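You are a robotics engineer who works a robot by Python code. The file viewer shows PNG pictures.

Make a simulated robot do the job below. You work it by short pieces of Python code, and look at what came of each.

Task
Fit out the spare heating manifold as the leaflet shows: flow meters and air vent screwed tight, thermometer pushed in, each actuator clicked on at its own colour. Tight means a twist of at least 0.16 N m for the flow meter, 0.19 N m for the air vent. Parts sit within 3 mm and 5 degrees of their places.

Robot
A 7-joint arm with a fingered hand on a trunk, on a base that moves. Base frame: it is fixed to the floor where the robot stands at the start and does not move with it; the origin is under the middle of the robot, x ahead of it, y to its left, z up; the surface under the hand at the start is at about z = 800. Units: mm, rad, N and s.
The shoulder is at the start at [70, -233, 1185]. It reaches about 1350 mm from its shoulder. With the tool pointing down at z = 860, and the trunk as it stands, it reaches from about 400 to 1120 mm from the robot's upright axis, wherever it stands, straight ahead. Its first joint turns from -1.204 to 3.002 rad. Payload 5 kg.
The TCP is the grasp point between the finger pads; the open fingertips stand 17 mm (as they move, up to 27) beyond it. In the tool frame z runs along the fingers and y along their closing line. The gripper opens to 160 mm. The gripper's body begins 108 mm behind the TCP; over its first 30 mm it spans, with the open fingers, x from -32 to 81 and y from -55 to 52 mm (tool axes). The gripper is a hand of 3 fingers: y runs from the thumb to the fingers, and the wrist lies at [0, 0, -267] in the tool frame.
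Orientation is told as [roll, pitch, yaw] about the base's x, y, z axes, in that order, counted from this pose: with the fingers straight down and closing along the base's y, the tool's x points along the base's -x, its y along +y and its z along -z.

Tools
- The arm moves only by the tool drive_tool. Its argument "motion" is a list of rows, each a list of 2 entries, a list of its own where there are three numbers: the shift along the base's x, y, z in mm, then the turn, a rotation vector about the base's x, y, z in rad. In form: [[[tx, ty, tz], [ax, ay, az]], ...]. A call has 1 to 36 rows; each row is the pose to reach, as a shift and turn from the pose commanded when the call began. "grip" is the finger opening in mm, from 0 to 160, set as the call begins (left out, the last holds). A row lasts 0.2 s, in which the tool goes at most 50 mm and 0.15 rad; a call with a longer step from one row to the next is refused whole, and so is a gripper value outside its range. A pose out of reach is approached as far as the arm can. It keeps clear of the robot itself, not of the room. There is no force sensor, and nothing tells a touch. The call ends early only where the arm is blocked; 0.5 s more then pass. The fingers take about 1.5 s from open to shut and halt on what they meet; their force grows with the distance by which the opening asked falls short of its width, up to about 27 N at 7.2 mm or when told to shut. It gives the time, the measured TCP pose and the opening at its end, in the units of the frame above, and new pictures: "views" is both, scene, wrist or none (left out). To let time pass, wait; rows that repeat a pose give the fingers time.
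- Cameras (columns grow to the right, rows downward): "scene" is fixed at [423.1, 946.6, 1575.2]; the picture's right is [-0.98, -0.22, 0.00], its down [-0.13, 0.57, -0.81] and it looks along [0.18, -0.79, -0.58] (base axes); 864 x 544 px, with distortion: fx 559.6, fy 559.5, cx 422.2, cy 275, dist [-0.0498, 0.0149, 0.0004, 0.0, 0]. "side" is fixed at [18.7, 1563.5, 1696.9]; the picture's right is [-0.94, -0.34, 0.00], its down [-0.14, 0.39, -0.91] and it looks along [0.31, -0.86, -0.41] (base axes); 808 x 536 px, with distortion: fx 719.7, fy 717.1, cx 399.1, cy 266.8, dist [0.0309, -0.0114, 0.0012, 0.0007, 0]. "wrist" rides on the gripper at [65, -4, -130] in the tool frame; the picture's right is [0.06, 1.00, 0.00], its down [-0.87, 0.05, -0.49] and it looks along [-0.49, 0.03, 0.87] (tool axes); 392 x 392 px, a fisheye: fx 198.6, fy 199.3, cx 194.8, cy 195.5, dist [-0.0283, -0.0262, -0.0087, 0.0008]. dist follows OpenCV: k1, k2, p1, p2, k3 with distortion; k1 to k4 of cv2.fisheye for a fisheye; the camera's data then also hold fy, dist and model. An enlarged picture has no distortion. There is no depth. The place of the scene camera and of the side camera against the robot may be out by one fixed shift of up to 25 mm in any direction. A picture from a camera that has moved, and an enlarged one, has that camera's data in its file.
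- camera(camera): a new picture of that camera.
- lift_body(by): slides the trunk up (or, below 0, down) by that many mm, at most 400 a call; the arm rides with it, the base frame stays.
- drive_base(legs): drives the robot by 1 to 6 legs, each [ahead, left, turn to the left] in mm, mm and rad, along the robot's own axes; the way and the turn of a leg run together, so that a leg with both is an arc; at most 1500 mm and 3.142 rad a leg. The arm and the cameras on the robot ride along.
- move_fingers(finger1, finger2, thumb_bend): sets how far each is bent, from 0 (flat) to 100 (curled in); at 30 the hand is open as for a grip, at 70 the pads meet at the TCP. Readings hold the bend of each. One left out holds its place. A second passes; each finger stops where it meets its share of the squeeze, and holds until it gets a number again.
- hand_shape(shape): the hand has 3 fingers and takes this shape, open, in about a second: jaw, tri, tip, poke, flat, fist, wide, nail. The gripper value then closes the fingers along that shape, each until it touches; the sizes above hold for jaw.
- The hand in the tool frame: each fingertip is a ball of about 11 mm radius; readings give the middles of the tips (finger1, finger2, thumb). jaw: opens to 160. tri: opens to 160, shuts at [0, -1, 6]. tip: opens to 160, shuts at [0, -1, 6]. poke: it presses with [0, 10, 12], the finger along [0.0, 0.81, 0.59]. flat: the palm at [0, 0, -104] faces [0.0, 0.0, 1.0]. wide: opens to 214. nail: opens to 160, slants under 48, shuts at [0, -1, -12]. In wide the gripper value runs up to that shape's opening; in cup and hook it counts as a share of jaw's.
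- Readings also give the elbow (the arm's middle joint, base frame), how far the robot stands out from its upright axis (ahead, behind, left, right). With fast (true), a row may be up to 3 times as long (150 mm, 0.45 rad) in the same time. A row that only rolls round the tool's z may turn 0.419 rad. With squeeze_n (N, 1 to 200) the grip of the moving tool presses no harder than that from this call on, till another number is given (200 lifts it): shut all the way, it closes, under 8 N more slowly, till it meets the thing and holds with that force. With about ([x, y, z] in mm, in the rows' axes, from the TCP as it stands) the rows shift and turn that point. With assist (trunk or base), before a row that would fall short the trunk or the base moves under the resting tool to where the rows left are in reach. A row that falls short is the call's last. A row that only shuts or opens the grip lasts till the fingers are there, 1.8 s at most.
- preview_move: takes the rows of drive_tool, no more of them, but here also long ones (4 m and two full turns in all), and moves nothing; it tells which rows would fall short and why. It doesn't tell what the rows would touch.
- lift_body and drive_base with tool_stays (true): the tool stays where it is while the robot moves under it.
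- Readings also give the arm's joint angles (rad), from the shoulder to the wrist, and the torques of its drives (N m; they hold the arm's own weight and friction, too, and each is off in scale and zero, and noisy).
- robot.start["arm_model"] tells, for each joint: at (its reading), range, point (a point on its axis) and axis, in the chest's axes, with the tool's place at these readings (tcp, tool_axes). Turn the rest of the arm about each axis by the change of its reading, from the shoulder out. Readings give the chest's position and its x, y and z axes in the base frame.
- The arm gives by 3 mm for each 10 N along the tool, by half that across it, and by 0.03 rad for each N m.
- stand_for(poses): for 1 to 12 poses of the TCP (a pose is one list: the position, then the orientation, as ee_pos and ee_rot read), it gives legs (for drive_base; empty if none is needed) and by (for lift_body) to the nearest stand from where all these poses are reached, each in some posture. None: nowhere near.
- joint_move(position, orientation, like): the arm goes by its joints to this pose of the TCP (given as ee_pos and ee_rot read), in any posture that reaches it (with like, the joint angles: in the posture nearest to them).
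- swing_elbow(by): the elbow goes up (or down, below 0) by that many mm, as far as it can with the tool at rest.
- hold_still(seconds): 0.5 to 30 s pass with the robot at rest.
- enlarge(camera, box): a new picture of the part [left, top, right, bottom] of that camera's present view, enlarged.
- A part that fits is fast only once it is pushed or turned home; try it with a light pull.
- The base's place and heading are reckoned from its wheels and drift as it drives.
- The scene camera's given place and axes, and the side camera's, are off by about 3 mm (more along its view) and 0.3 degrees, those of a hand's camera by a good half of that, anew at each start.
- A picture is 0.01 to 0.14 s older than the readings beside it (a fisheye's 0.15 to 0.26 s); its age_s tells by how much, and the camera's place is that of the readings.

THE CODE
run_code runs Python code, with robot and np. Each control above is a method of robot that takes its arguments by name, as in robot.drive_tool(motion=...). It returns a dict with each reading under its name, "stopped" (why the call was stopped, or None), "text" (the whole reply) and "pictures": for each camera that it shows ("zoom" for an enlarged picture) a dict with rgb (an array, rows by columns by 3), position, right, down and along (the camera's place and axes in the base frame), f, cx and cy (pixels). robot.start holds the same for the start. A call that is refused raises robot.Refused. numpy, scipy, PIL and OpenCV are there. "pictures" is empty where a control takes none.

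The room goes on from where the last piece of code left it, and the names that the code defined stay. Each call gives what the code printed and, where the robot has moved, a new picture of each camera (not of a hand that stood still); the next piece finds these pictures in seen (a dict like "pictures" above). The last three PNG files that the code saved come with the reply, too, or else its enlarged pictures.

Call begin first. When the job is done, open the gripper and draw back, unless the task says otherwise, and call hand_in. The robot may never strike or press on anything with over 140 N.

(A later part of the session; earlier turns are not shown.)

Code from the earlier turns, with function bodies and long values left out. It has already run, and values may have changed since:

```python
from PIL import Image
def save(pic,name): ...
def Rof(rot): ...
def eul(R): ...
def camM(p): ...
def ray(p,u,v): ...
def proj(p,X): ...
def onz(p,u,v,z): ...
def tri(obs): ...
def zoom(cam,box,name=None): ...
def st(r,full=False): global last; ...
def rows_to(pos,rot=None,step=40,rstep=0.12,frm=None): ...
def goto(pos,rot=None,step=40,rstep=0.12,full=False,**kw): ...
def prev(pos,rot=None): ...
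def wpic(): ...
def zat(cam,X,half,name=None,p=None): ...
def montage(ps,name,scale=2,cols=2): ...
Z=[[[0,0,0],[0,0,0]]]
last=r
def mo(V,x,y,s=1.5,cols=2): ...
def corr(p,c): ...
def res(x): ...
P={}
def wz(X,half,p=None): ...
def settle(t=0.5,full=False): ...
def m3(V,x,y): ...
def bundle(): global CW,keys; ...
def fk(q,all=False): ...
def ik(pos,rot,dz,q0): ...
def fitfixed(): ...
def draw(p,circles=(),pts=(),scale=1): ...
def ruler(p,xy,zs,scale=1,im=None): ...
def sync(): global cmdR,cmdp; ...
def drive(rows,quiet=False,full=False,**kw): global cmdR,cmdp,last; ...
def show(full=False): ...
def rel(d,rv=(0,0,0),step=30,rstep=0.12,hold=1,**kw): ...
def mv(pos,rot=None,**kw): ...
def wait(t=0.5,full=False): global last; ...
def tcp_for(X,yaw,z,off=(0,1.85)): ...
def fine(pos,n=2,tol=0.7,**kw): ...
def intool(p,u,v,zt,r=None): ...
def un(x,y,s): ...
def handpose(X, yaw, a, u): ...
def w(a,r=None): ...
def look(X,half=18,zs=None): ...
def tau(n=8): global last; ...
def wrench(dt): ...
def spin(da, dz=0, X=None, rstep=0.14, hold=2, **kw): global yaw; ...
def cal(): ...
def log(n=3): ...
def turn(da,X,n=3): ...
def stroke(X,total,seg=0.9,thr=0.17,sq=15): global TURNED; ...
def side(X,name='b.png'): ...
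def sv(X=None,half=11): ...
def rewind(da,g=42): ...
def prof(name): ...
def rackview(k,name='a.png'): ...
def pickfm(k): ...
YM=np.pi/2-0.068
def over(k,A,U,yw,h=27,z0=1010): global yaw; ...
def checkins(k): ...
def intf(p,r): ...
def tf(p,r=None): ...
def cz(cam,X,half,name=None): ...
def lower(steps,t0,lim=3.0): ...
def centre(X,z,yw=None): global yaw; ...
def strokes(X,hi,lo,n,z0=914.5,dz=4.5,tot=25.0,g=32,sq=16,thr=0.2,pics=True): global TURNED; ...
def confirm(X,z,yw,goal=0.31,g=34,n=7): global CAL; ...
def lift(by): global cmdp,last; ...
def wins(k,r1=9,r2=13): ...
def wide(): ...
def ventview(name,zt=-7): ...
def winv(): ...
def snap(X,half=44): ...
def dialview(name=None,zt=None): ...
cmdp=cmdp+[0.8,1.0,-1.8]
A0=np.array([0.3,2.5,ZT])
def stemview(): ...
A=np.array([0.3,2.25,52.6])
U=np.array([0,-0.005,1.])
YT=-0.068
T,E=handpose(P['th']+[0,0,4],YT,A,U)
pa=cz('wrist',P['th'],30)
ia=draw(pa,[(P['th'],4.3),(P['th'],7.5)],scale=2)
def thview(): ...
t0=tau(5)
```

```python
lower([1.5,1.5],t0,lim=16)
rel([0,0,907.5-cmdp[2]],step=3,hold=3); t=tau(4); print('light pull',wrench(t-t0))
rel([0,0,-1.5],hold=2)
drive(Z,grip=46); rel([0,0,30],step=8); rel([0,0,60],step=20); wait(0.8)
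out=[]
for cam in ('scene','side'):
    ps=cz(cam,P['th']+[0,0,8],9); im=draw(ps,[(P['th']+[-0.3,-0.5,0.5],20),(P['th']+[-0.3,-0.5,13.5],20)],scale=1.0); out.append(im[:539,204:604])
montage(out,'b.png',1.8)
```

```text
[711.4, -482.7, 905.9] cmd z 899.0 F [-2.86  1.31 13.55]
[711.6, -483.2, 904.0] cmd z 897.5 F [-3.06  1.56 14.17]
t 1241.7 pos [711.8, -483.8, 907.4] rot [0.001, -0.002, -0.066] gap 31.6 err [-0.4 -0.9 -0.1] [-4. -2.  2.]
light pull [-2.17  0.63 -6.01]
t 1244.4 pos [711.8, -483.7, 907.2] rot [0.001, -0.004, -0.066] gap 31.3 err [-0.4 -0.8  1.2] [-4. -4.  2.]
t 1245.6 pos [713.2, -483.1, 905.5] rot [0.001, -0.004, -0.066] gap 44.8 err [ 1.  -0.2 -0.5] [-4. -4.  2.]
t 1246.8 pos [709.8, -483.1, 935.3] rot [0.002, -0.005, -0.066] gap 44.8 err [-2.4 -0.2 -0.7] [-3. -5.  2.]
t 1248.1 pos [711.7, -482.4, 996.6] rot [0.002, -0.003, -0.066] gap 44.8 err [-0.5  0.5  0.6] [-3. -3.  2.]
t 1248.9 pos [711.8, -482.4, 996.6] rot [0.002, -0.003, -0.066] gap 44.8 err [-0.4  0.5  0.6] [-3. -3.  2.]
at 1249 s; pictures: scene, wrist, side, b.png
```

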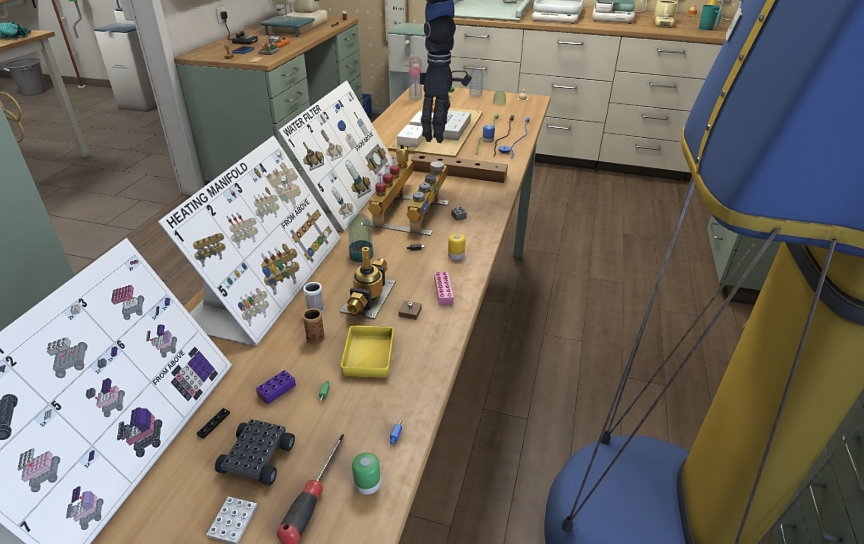

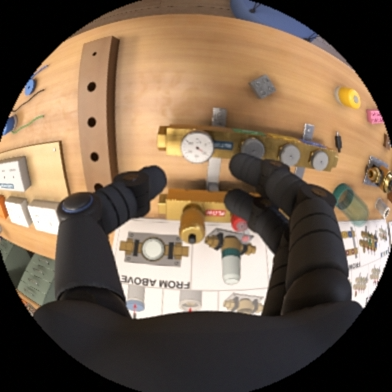

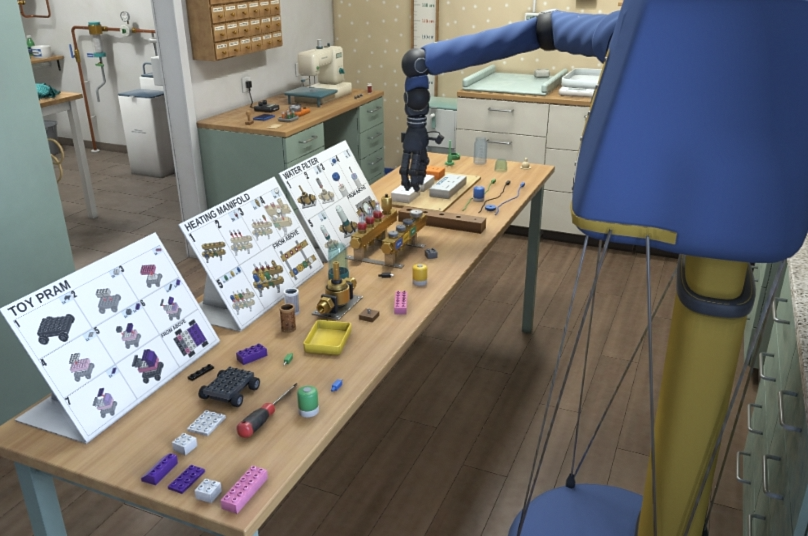

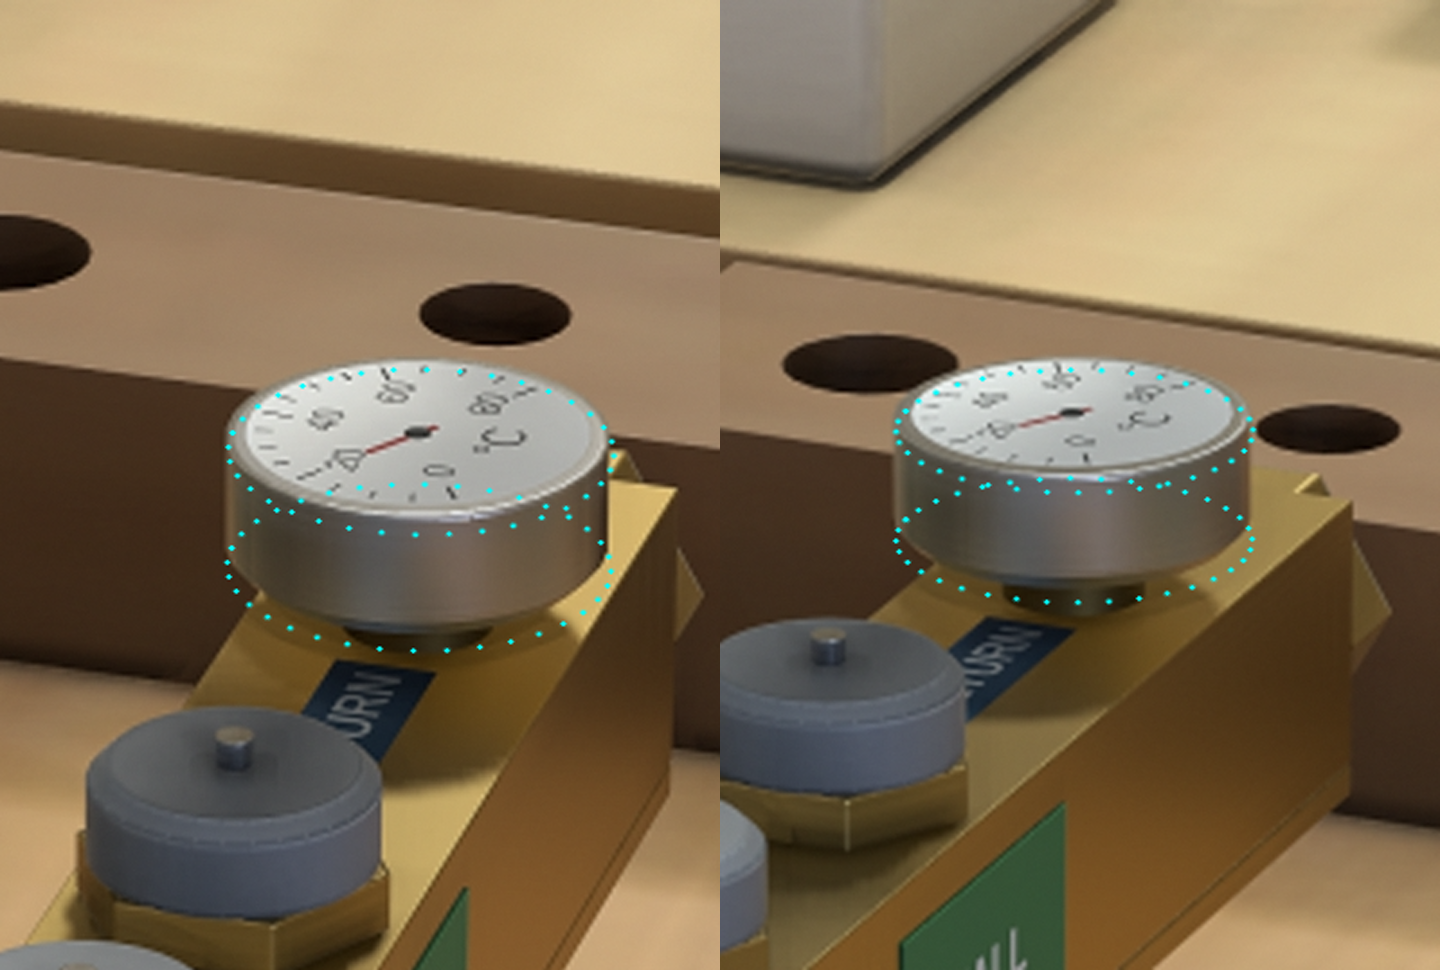

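```python
OFF=(0.3,2.2); P['th']=np.array([711.6,-480.6,887.5])
T=tcp_for(P['th'],YT,906,OFF)
mv(T+[0,0,20],[0,0,YT],step=15); mv(T,step=5,hold=2); wait(0.6); fine(T); t0=tau(5)
drive(Z,grip=0,squeeze_n=16); print(wrench(tau(2)-t0))
lower([2,2,2,1.5,1.5,1.5,1,1],t0,lim=14)
ps1=cz('side',P['th']+[0,0,8],9)
for i in range(6):
    rel([0,0,1.2],hold=3,quiet=True); F=wrench(tau(3)-t0); print(cmdp[2],F)
    if F[2]<6: break
drive(Z,grip=46); rel([0,0,30],step=8); rel([0,0,60],step=20); wait(0.8)
def dialside():
    out=[]
    for cam in ('scene','side'):
        ps=cz(cam,np.array([711.8,-480,895.5]),9); im=draw(ps,[([711.5,-480.5,888],20),([711.5,-480.5,901],20)],scale=1.0); out.append(im[:539,204:604])
    montage(out,'b.png',1.8)
dialside()
```

```text
t 1250.3 pos [712.3, -480.7, 927.5] rot [0.002, -0.002, -0.065] gap 44.8 err [0.6 2.1 1.5] [ 2. -2.  3.]
t 1251.5 pos [712.6, -483.9, 906.7] rot [0.002, -0.004, -0.065] gap 44.8 err [ 0.9 -1.1  0.7] [ 2. -4.  3.]
t 1252.1 pos [712.5, -484.1, 906.7] rot [0.002, -0.004, -0.065] gap 44.8 err [ 0.8 -1.3  0.7] [ 2. -4.  3.]
t 1252.8 pos [711.7, -480.9, 906.0] rot [0.002, -0.004, -0.065] gap 44.8 err [0.6 0.8 0.6] [ 2. -4.  3.]
t 1253.5 pos [710.4, -482.2, 905.8] rot [0.002, -0.004, -0.065] gap 44.8 err [-0.7  1.2  0.4] [ 2. -4.  3.]
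t 1257.3 pos [710.7, -483.4, 905.0] rot [0.002, -0.004, -0.065] gap 30.5 err [-0.4 -0.  -0.4] [ 2. -4.  3.]
[ 0.29 -0.33 -1.63]
[710.3, -482.6, 904.0] cmd z 903.4 F [ 2.06 -1.42  2.41]
[710.5, -482.5, 903.7] cmd z 901.4 F [ 1.33 -2.13  4.48]
[711.2, -482.9, 902.8] cmd z 899.4 F [ 0.78 -1.2   7.66]
[711.3, -483.0, 902.6] cmd z 897.9 F [-0.09 -0.96  9.35]
[711.7, -483.1, 903.3] cmd z 896.4 F [-0.4  -1.4  11.46]
[711.7, -483.2, 903.1] cmd z 894.9 F [-1.04 -1.14 13.72]
[711.3, -483.3, 902.2] cmd z 893.9 F [ 0.33 -1.17 17.87]
895.07 [-2.12  0.93 17.12]
896.2700000000001 [-1.26 -0.52 14.88]
897.4700000000001 [-0.68 -0.94 12.21]
898.6700000000002 [ 1.71 -0.61 10.35]
899.8700000000002 [ 0.56 -0.66  8.43]
901.0700000000003 [ 2.   -2.47  2.56]
t 1290.8 pos [711.1, -482.1, 903.6] rot [0.003, -0.004, -0.065] gap 46.0 err [-0.   1.3  2.5] [ 3. -4.  3.]
t 1292.2 pos [709.7, -482.3, 931.4] rot [0.003, -0.004, -0.065] gap 46.0 err [-1.4  1.1  0.3] [ 3. -4.  3.]
t 1293.6 pos [711.1, -482.2, 991.2] rot [0.003, -0.004, -0.065] gap 46.0 err [-0.   1.2  0.1] [ 3. -4.  3.]
t 1294.4 pos [711.1, -481.9, 991.3] rot [0.003, -0.004, -0.065] gap 46.0 err [-0.   1.5  0.2] [ 3. -4.  3.]
at 1294 s; pictures: scene, wrist, side, b.png
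```

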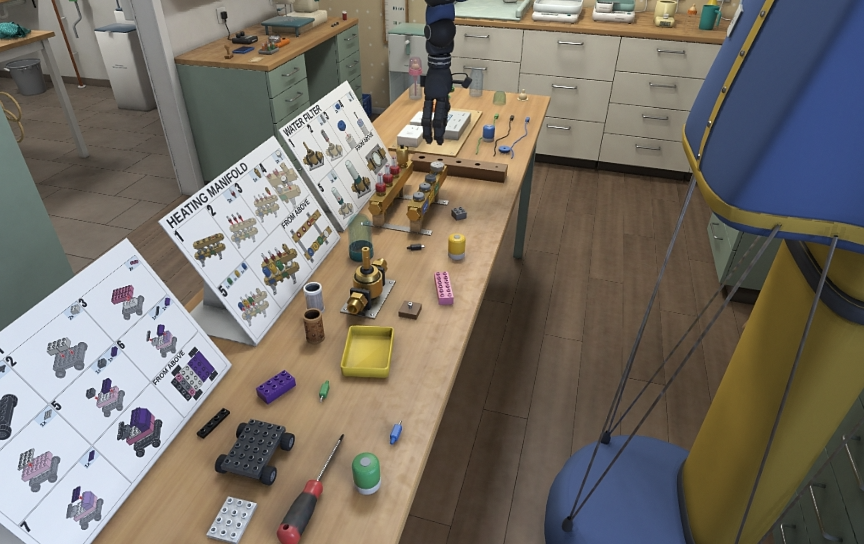

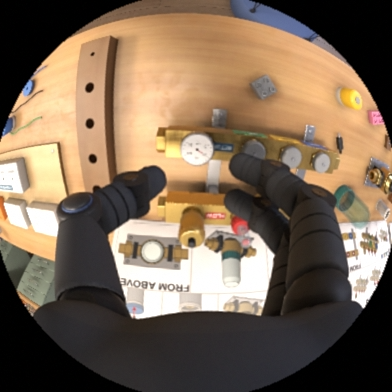

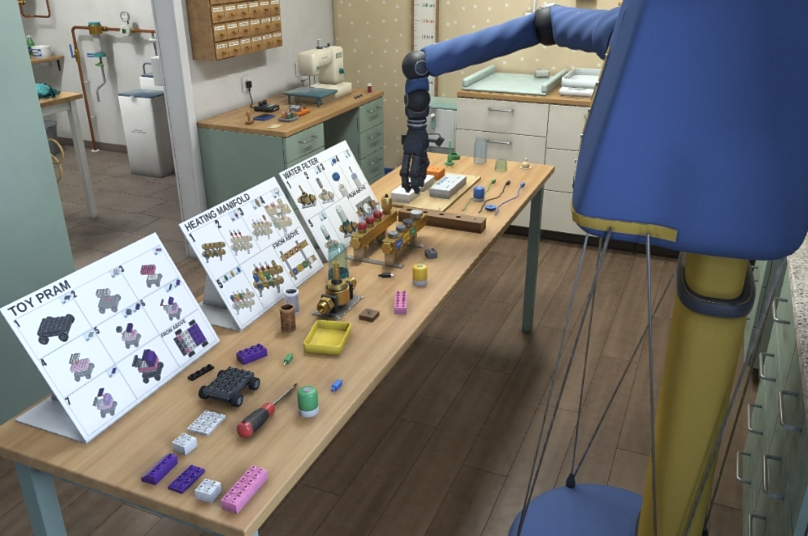

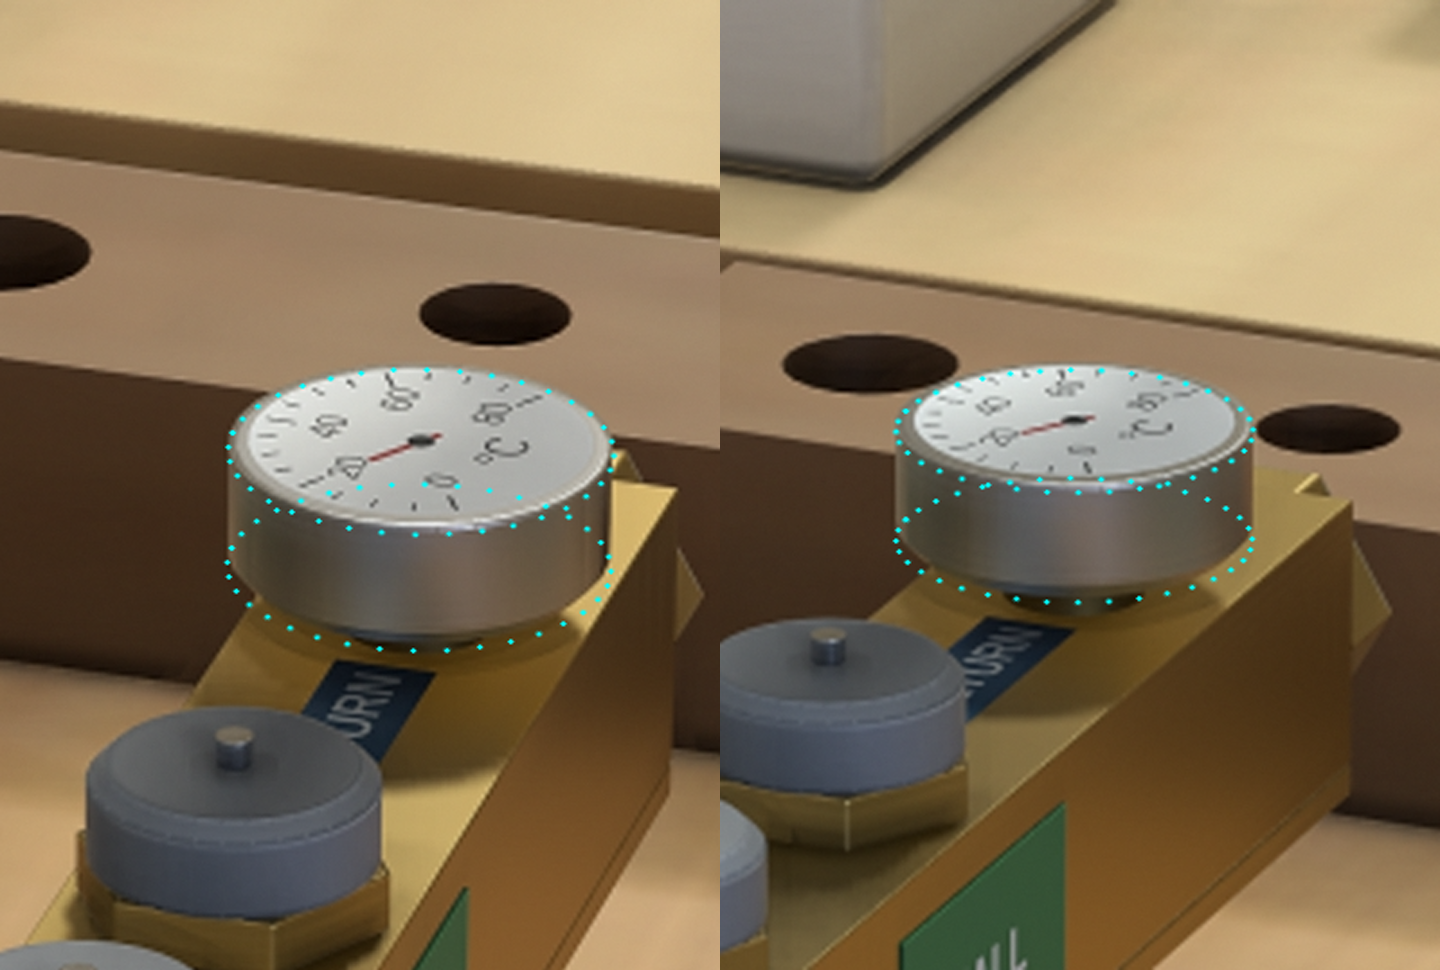

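```python
G={}
for nm,X_ in (('g',[620,452,850]),('y',[598,-200,850]),('b',[613,-930,850])):
    G[nm]=(cz('scene',X_,45 if nm=='g' else 22),cz('side',X_,40 if nm=='g' else 22))
montage([G[k][i]['rgb'][:539,:808] for k in 'gyb' for i in (0,1)],'a.png',0.9)
cp=np.array(last['chest position'])
for pos in ([620,452,845],[620,452,1050],[610,-930,845],[610,-930,1050],[598,-200,845]):
    for yw in (0,1.5):
        q,e,m,el=ik(pos,[0,0,yw],0,np.array(last['joint angles']));print(pos,yw,q,round(e,2),round(m,2),el)
print(cp)
```

```text
[620, 452, 845] 0 [ 1.1  -0.4  -1.53  0.92 -1.44 -0.47  1.27] 8.66 0.0 [ 521.72   16.35 1249.95]
[620, 452, 845] 1.5 [ 1.1  -0.4  -1.53  0.92 -1.44 -0.47 -0.23] 8.63 0.0 [ 521.71   16.35 1249.94]
[620, 452, 1050] 0 [ 1.53 -0.4  -1.66  1.15 -1.47 -0.01  1.55] 5.0 0.0 [ 573.13   16.99 1448.17]
[620, 452, 1050] 1.5 [ 1.53 -0.4  -1.66  1.15 -1.47 -0.01  0.05] 4.98 0.0 [ 573.13   16.99 1448.2 ]
[610, -930, 845] 0 [ 1.19  1.25 -1.72  0.98 -1.08  0.18 -0.22] 0.0 0.38 [ 264.85 -759.43 1393.72]
[610, -930, 845] 1.5 [ 1.19  1.26 -1.72  0.98 -1.08  0.18 -1.72] 0.0 0.38 [ 264.8  -759.44 1393.72]
[610, -930, 1050] 0 [ 1.82  1.36 -2.08  1.15 -1.35  0.15 -0.21] 0.0 0.11 [ 218.43 -779.79 1494.25]
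[610, -930, 1050] 1.5 [ 1.82  1.37 -2.08  1.15 -1.35  0.15 -1.71] 0.0 0.11 [ 218.39 -779.8  1494.24]
[598, -200, 845] 0 [ 1.41  0.7  -2.    1.97 -1.12 -0.31  1.22] 0.0 0.35 [ 513.72 -574.9  1390.11]
[598, -200, 845] 1.5 [ 1.41  0.7  -2.    1.97 -1.12 -0.31 -0.28] 0.0 0.35 [ 513.66 -574.96 1390.09]
[   6.2   -8.2 1471.7]
at 1294 s; pictures: a.png
```

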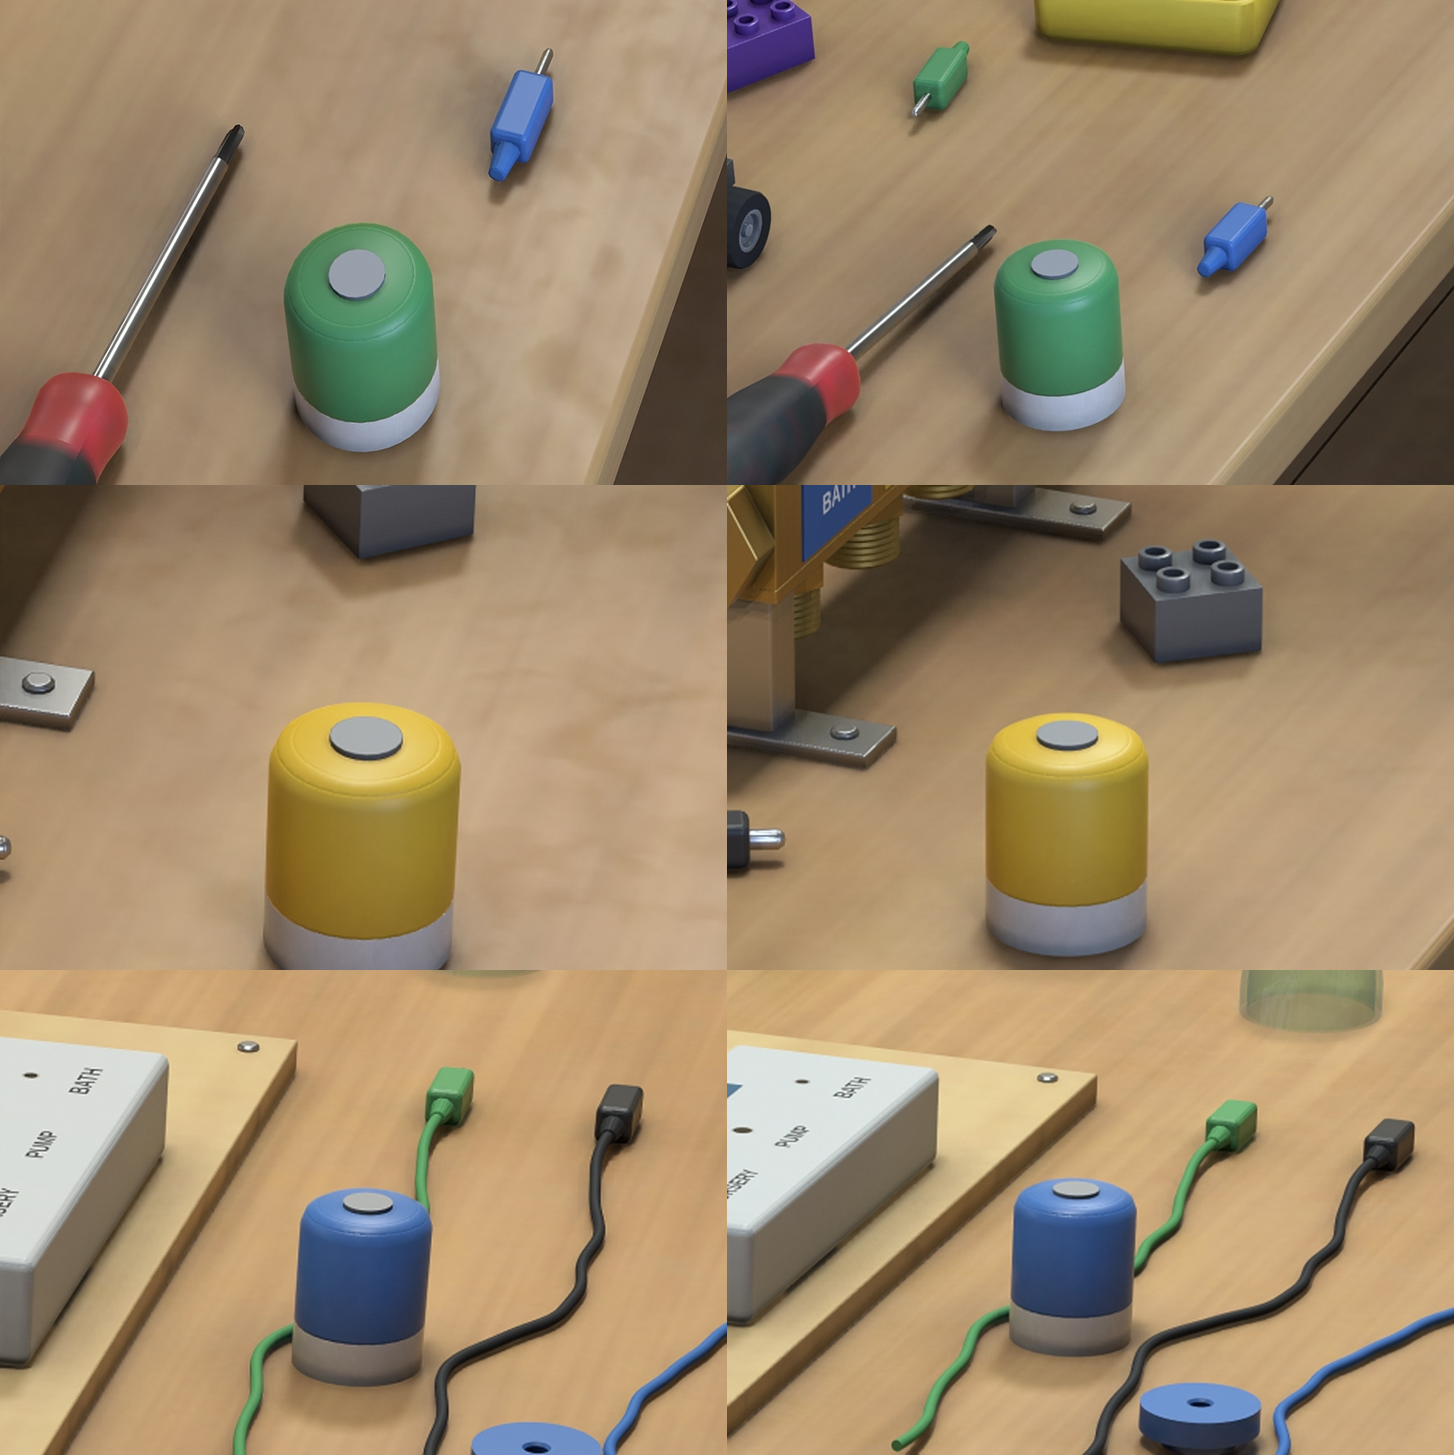

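```python
def gm(k,i,x,y): return (G[k][i],(x%727.2)/0.9,(y%485.1)/0.9)
for k,a,b in (('g',(357,273),(1055,263)),('y',(366,737),(1067,735)),('b',(368,1203),(1075,1189))):
    Xk,e=tri([gm(k,0,*a),gm(k,1,*b)]); print(k,Xk,e,onz(*gm(k,0,*a),856),onz(*gm(k,1,*b),856)); P['a'+k]=onz(*gm(k,0,*a),856)
OFF=(0.5,1.8)
T=tcp_for(P['ay'],YM,935,OFF)
mv([cmdp[0],cmdp[1],1020],step=25,quiet=True)
mv([T[0],T[1],1020],[0,0,YM],step=30,grip=66); yaw=YM; wait(0.8)
pa=cz('wrist',P['ay'],35)
mv(T,step=20); wait(1.0,True)
pb=cz('wrist',P['ay'],40)
def actim(p,X_): return draw(p,[(X_,8),(X_-[0,0,7],21),(X_-[0,0,55],21)],[X_],scale=2)
montage([actim(pa,P['ay']),actim(pb,P['ay'])],'a.png',1)
ps=cz('side',P['ay']-[0,0,25],16); Image.fromarray(ruler(ps,P['ay'],range(800,870,10),1.3)).save('b.png')
```

```text
g [627.8  461.99 846.86] [0.98 0.98] [624.54 467.43 856.  ] [621.88 474.72 856.  ]
y [ 603.31 -194.95  851.04] [0.56 0.56] [ 601.87 -187.98  856.  ] [ 599.92 -183.49  856.  ]
b [ 619.43 -931.22  854.92] [1.13 1.13] [ 619.24 -925.42  856.  ] [ 619.01 -931.37  856.  ]
t 1299.0 pos [603.7, -186.6, 1021.9] rot [0.002, -0.005, 1.505] gap 65.0 err [0.  1.  1.9] [5. 2. 2.]
t 1299.8 pos [603.7, -186.4, 1021.9] rot [0.003, -0.006, 1.502] gap 65.0 err [0.  1.2 1.9] [ 6.  3. -1.]
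t 1301.2 pos [602.6, -186.8, 934.2] rot [0.003, -0.005, 1.507] gap 65.0 err [-1.1  0.8 -0.8] [5. 3. 4.]
t 1302.2 pos [602.2, -187.2, 934.4] rot [0.001, -0.006, 1.507] gap 65.0 err [-1.5  0.4 -0.6] [6. 1. 4.]
   q [1.426, 0.742, -1.796, 2.072, -1.335, -0.25, -0.19] tau [39.8, 0.54, 15.61, 5.08, -0.2, -0.29, -0.07] 
   tips [[14.9, 43.6, 5.8], [-15.4, 42.4, 6.2], [-0.3, -43.9, 4.5]]
at 1302 s; pictures: scene, wrist, side, a.png, b.png
```

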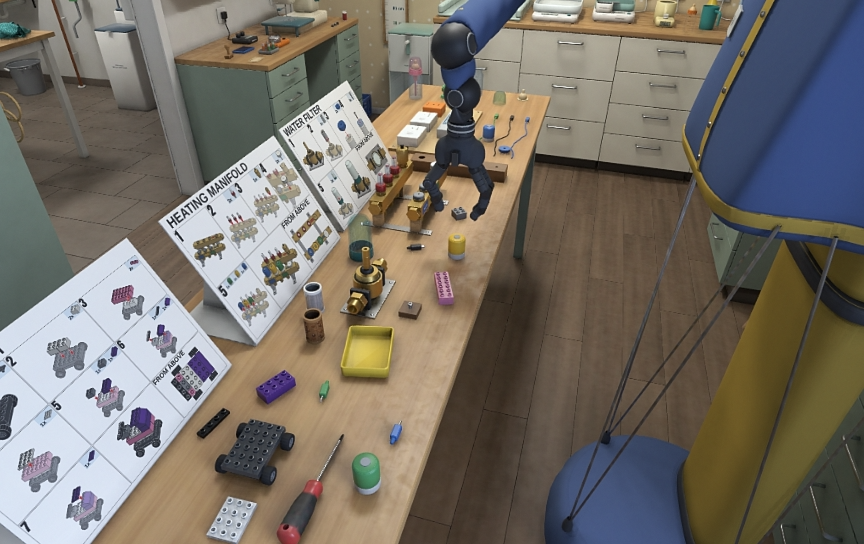

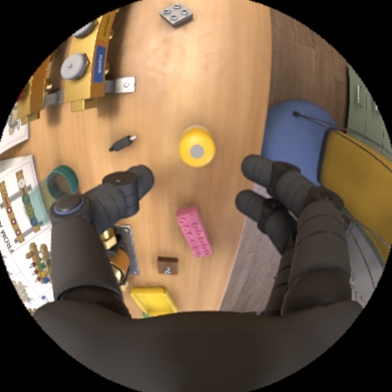

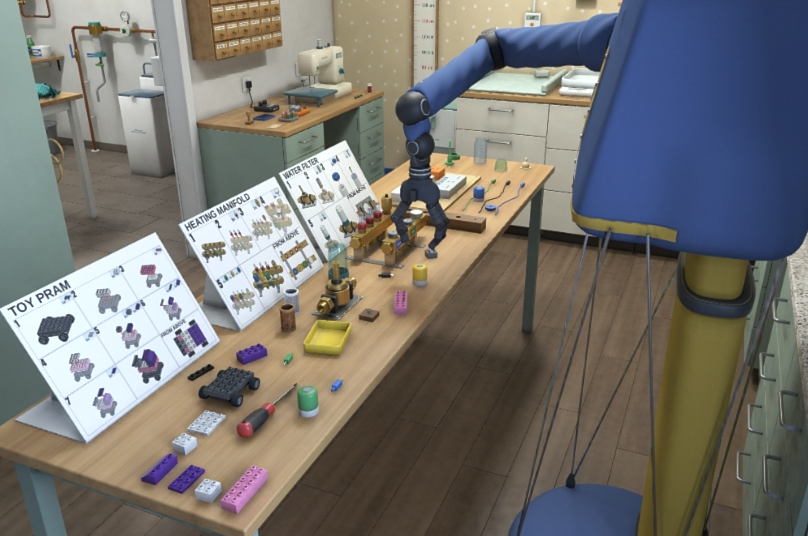

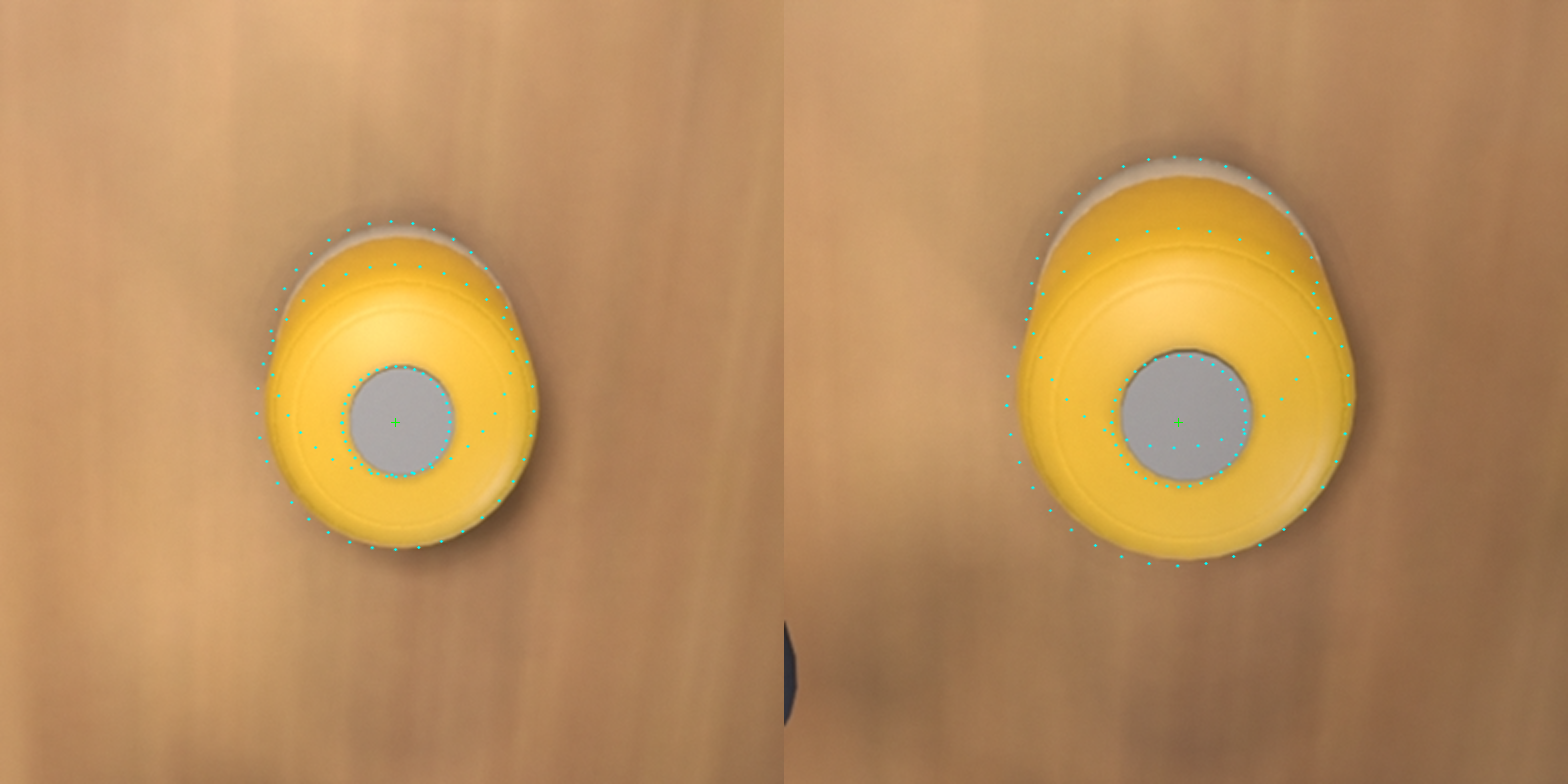

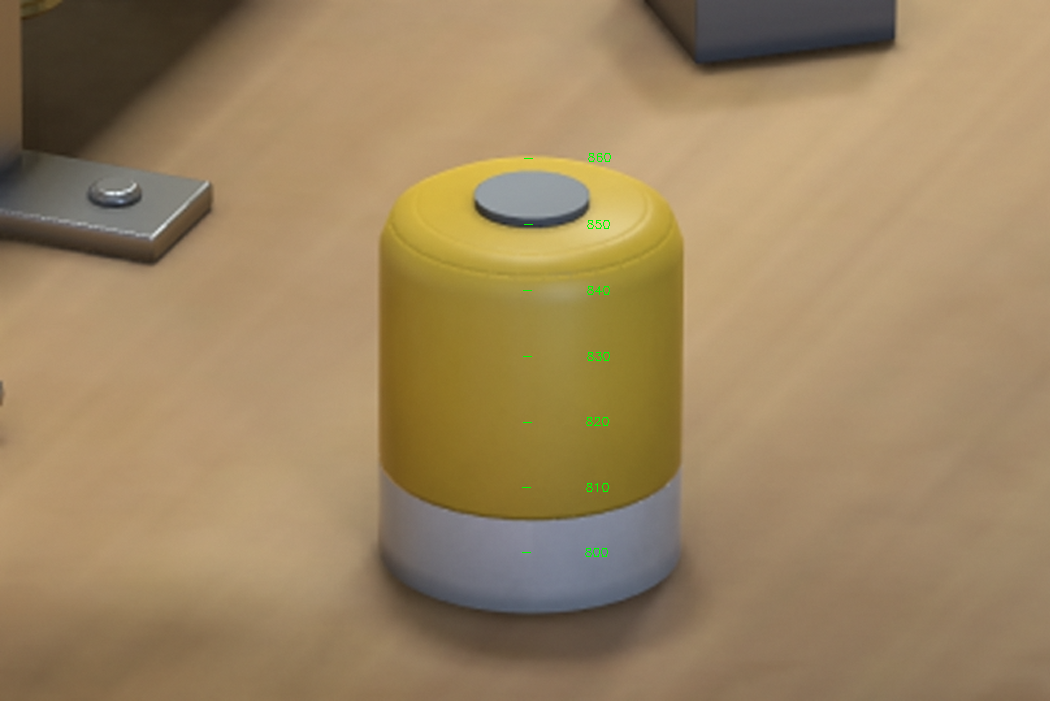

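```python
P['ay']=onz(pb,*un(1187-784,416,2),854.8); print(P['ay'])
def actview(zt,name=None,half=55):
    pw=cz('wrist',w([0,2,8]),half)
    im=draw(pw,[(w([*OFF,zt]),8),(w([*OFF,zt+7.5]),20.5),(w([*OFF,zt+54.5]),20.5)],[w([*OFF,zt])],scale=2)
    if name: Image.fromarray(im).save(name)
    return pw,im
def down_on(k,yw,z=843.5):
    T=tcp_for(P[k],yw,z,OFF)
    mv(T+[0,0,30],[0,0,yw],step=15,grip=60,quiet=True); wait(0.6); fine(T+[0,0,30],n=1,quiet=True); d=cmdp-(T+[0,0,30]); rel([0,0,-30],step=6,hold=2,quiet=True); wait(0.6); fine(T,quiet=True); wait(0.6,True)
    return actview(last['ee_pos'][2]-854.8,'a.png')
pw,_=down_on('ay',YM)
```

```text
[ 600.81 -188.35  854.8 ]
t 1304.3 pos [601.8, -186.5, 876.1] rot [0.002, -0.005, 1.502] gap 60.4 err [-0.8  1.5  2.6] [ 5.  2. -1.]
t 1307.2 pos [603.1, -189.2, 840.8] rot [0.001, -0.005, 1.503] gap 60.4 err [-0.3  0.1 -0.4] [5. 1. 0.]
t 1308.5 pos [602.8, -188.0, 843.0] rot [0.003, -0.006, 1.504] gap 60.4 err [-0.2  0.2 -0.6] [6. 3. 1.]
   q [1.361, 0.707, -1.909, 1.969, -1.185, -0.33, -0.279] tau [39.2, 1.28, 15.0, 6.97, -0.21, -0.31, 0.02] 
   tips [[14.7, 39.8, 5.4], [-14.5, 39.9, 5.5], [-0.2, -41.7, 4.3]]
at 1309 s; pictures: scene, wrist, side, a.png
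```

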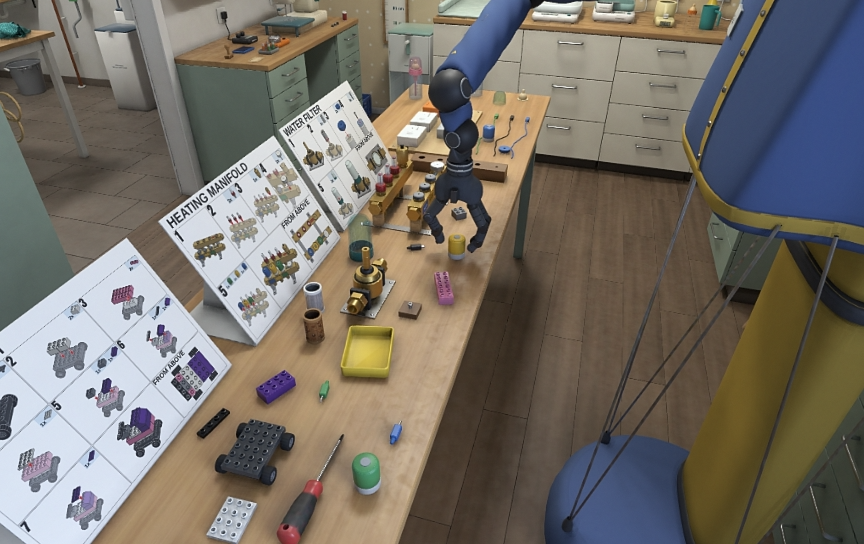

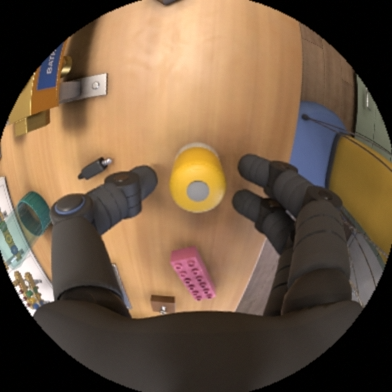

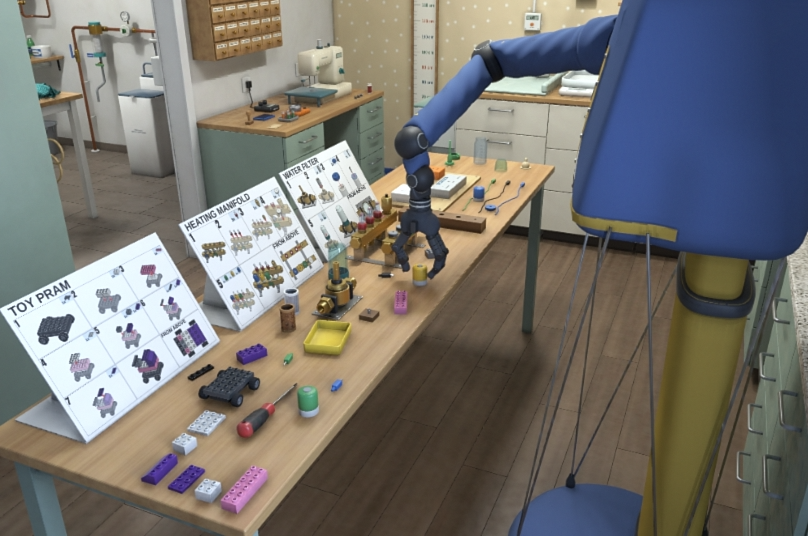

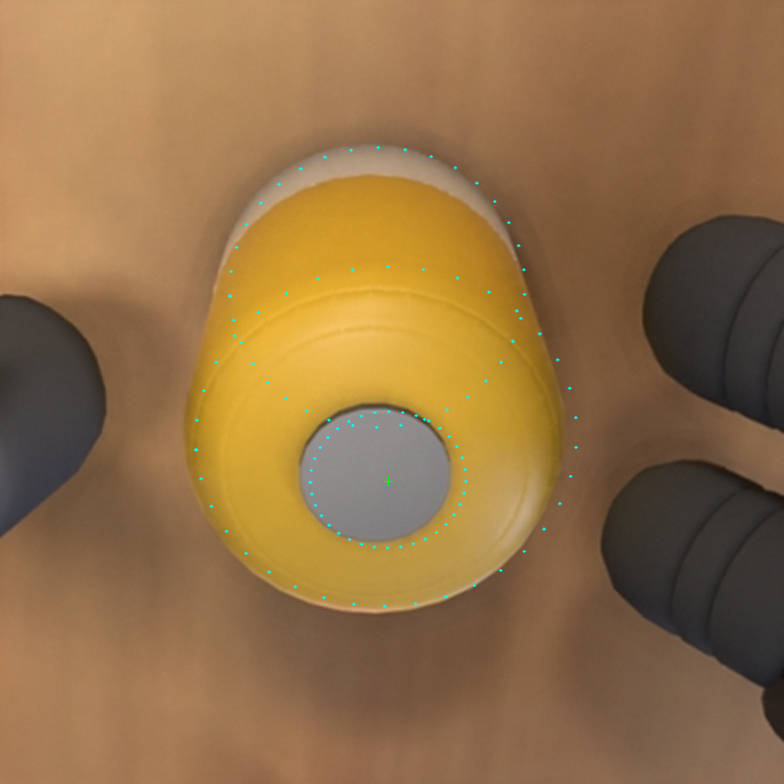

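```python
show(True)
print(P, OFF, yaw, cmdp)
```

```text
t 1308.5 pos [602.8, -188.0, 843.0] rot [0.003, -0.006, 1.504] gap 60.4 err [-0.2  0.2 -0.6] [6. 3. 1.]
   q [1.361, 0.707, -1.909, 1.969, -1.185, -0.33, -0.279] tau [39.2, 1.28, 15.0, 6.97, -0.21, -0.31, 0.02] 
   tips [[14.7, 39.8, 5.4], [-14.5, 39.9, 5.5], [-0.2, -41.7, 4.3]]
{'cb': array([ 723.34, -300.95,  900.69]), 'cy': array([ 720.02, -355.49,  900.92]), 'cg': array([ 716.44, -409.87,  900.99]), 'th': array([ 711.6, -480.6,  887.5]), 'p1': array([ 826.9, -307.5,  887. ]), 'p2': array([ 823.3, -362.6,  887.5]), 'p3': array([ 819.3, -417.6,  887. ]), 'p4': array([ 814.6, -487.3,  887.5]), 'vt': array([ 796.28, -656.87,  897.17]), 'f1': array([ 737.61, -651.99,  889.51]), 'f2': array([ 676.9 , -649.1 ,  889.27]), 'f3': array([ 616.88, -645.25,  888.85]), 'td': array([ 557.1, -640. ,  852.3]), 'ag': array([624.54, 467.43, 856.  ]), 'ay': array([ 600.81, -188.35,  854.8 ]), 'ab': array([ 619.24, -925.42,  856.  ])} (0.5, 1.8) 1.5027963267948965 [ 602.97 -188.19  843.59]
at 1309 s; pictures: none, as the robot has not moved
```

```python
s=robot.camera(camera='scene')['pictures']['scene']; Image.fromarray(s['rgb']).resize((1296,816),Image.LANCZOS).save('b.png')
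s=robot.camera(camera='wrist')['pictures']['wrist']; Image.fromarray(s['rgb']).resize((784,784),Image.LANCZOS).save('c.png')
ZT=last['ee_pos'][2]-854.8
_=actview(ZT,'a.png'); print(ZT)
```

```text
-11.799999999999955
at 1309 s; pictures: b.png, c.png, a.png
```

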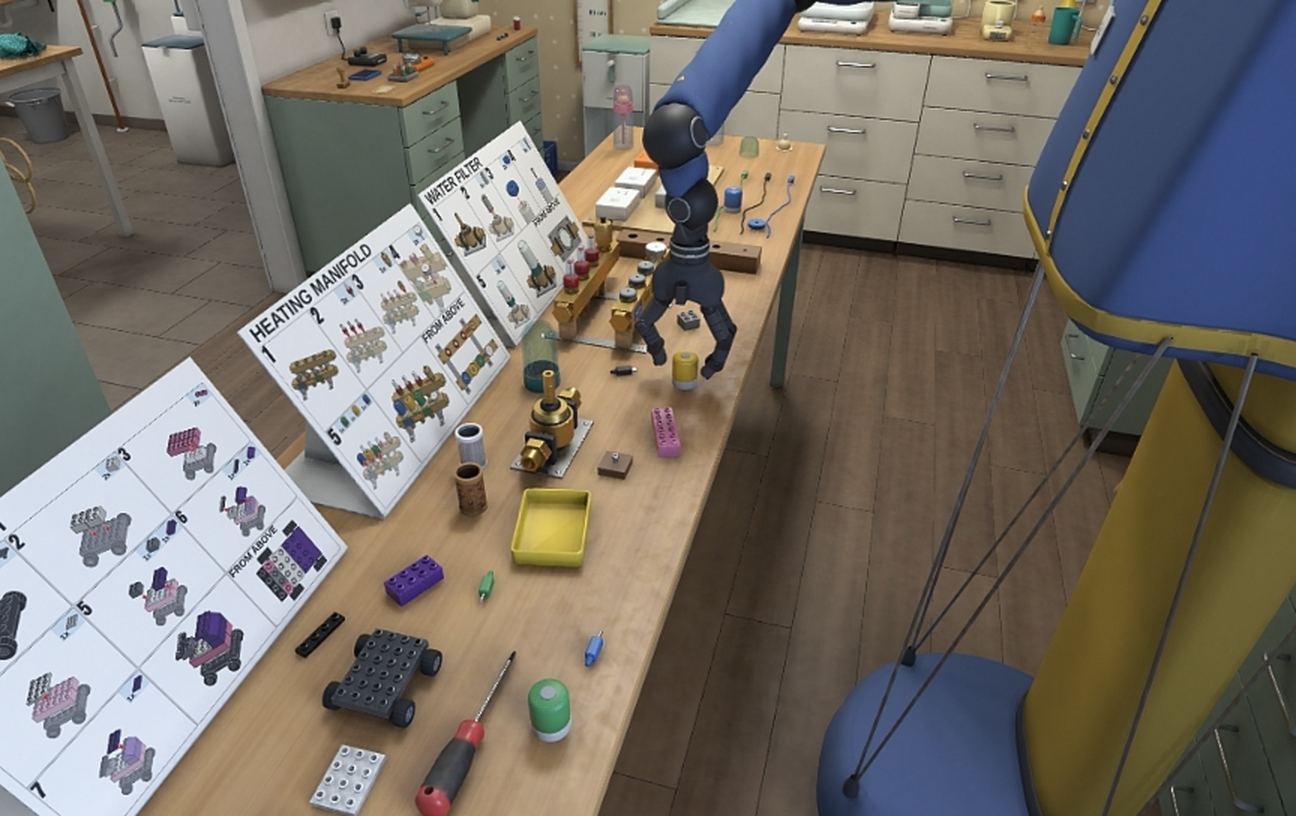

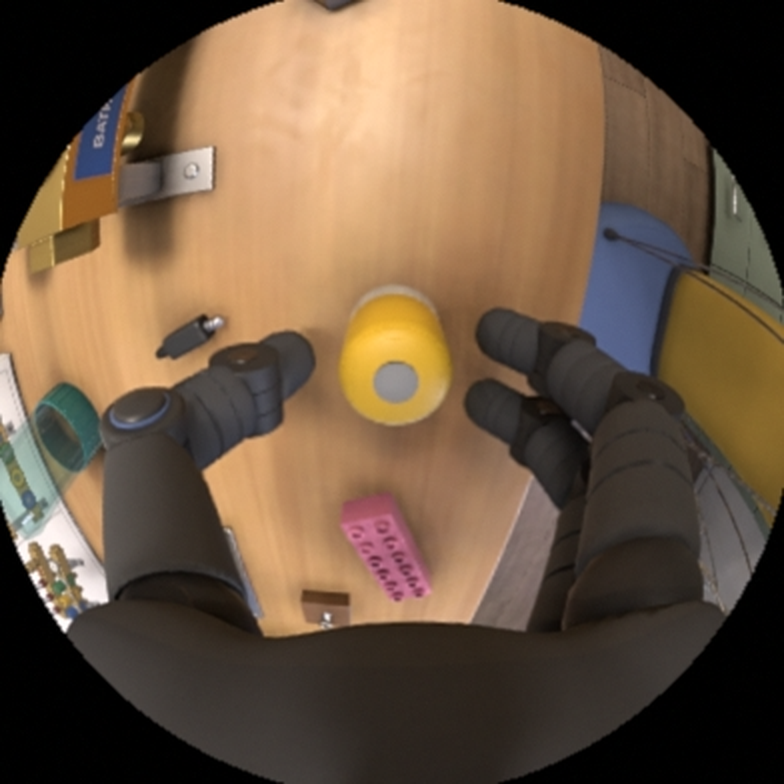

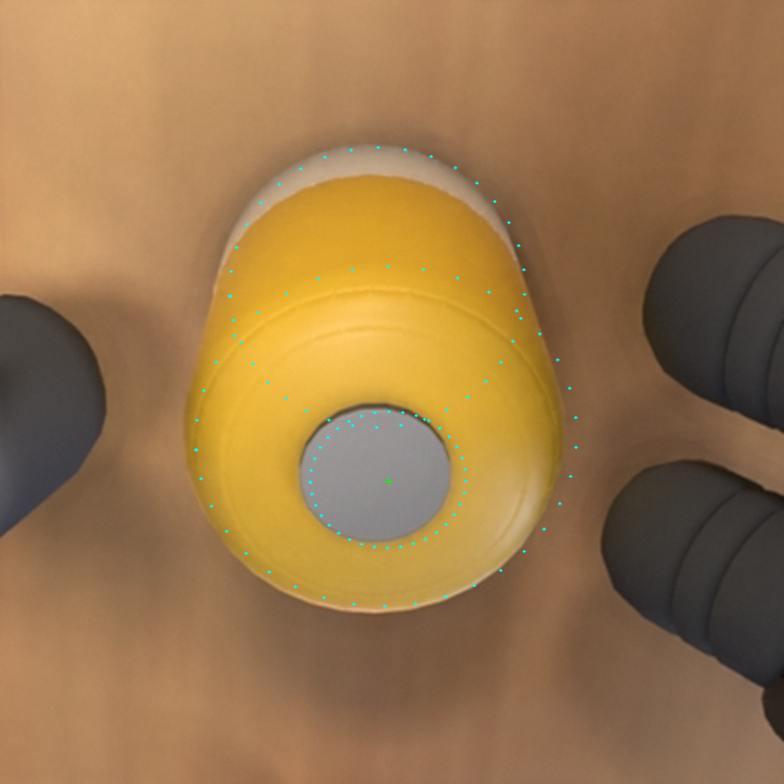

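```python
drive(Z*2 if isinstance(Z[0][0],(list,np.ndarray)) else [Z,Z],grip=44,squeeze_n=20)
drive(Z if isinstance(Z[0][0],(list,np.ndarray)) else [Z],grip=0,squeeze_n=20); wait(1.0,True)
ZT=last['ee_pos'][2]-854.8; print(ZT)
pw0,_=actview(ZT,'a.png')
```

```text
t 1309.9 pos [602.8, -188.0, 843.0] rot [0.003, -0.006, 1.504] gap 43.2 err [-0.2  0.2 -0.6] [6. 3. 1.]
t 1311.2 pos [602.7, -188.0, 842.7] rot [0.003, -0.006, 1.504] gap 33.1 err [-0.3  0.2 -0.9] [6. 3. 1.]
t 1312.2 pos [602.8, -188.0, 842.7] rot [0.003, -0.006, 1.504] gap 32.5 err [-0.2  0.2 -0.9] [6. 3. 1.]
   q [1.361, 0.707, -1.909, 1.969, -1.183, -0.33, -0.279] tau [38.31, 1.78, 15.72, 7.9, -0.26, -0.37, -0.03] 
   tips [[14.7, 26.4, 5.4], [-14.8, 25.5, 6.6], [0.0, -27.7, 4.2]]
-12.099999999999909
at 1312 s; pictures: scene, wrist, side, a.png
```

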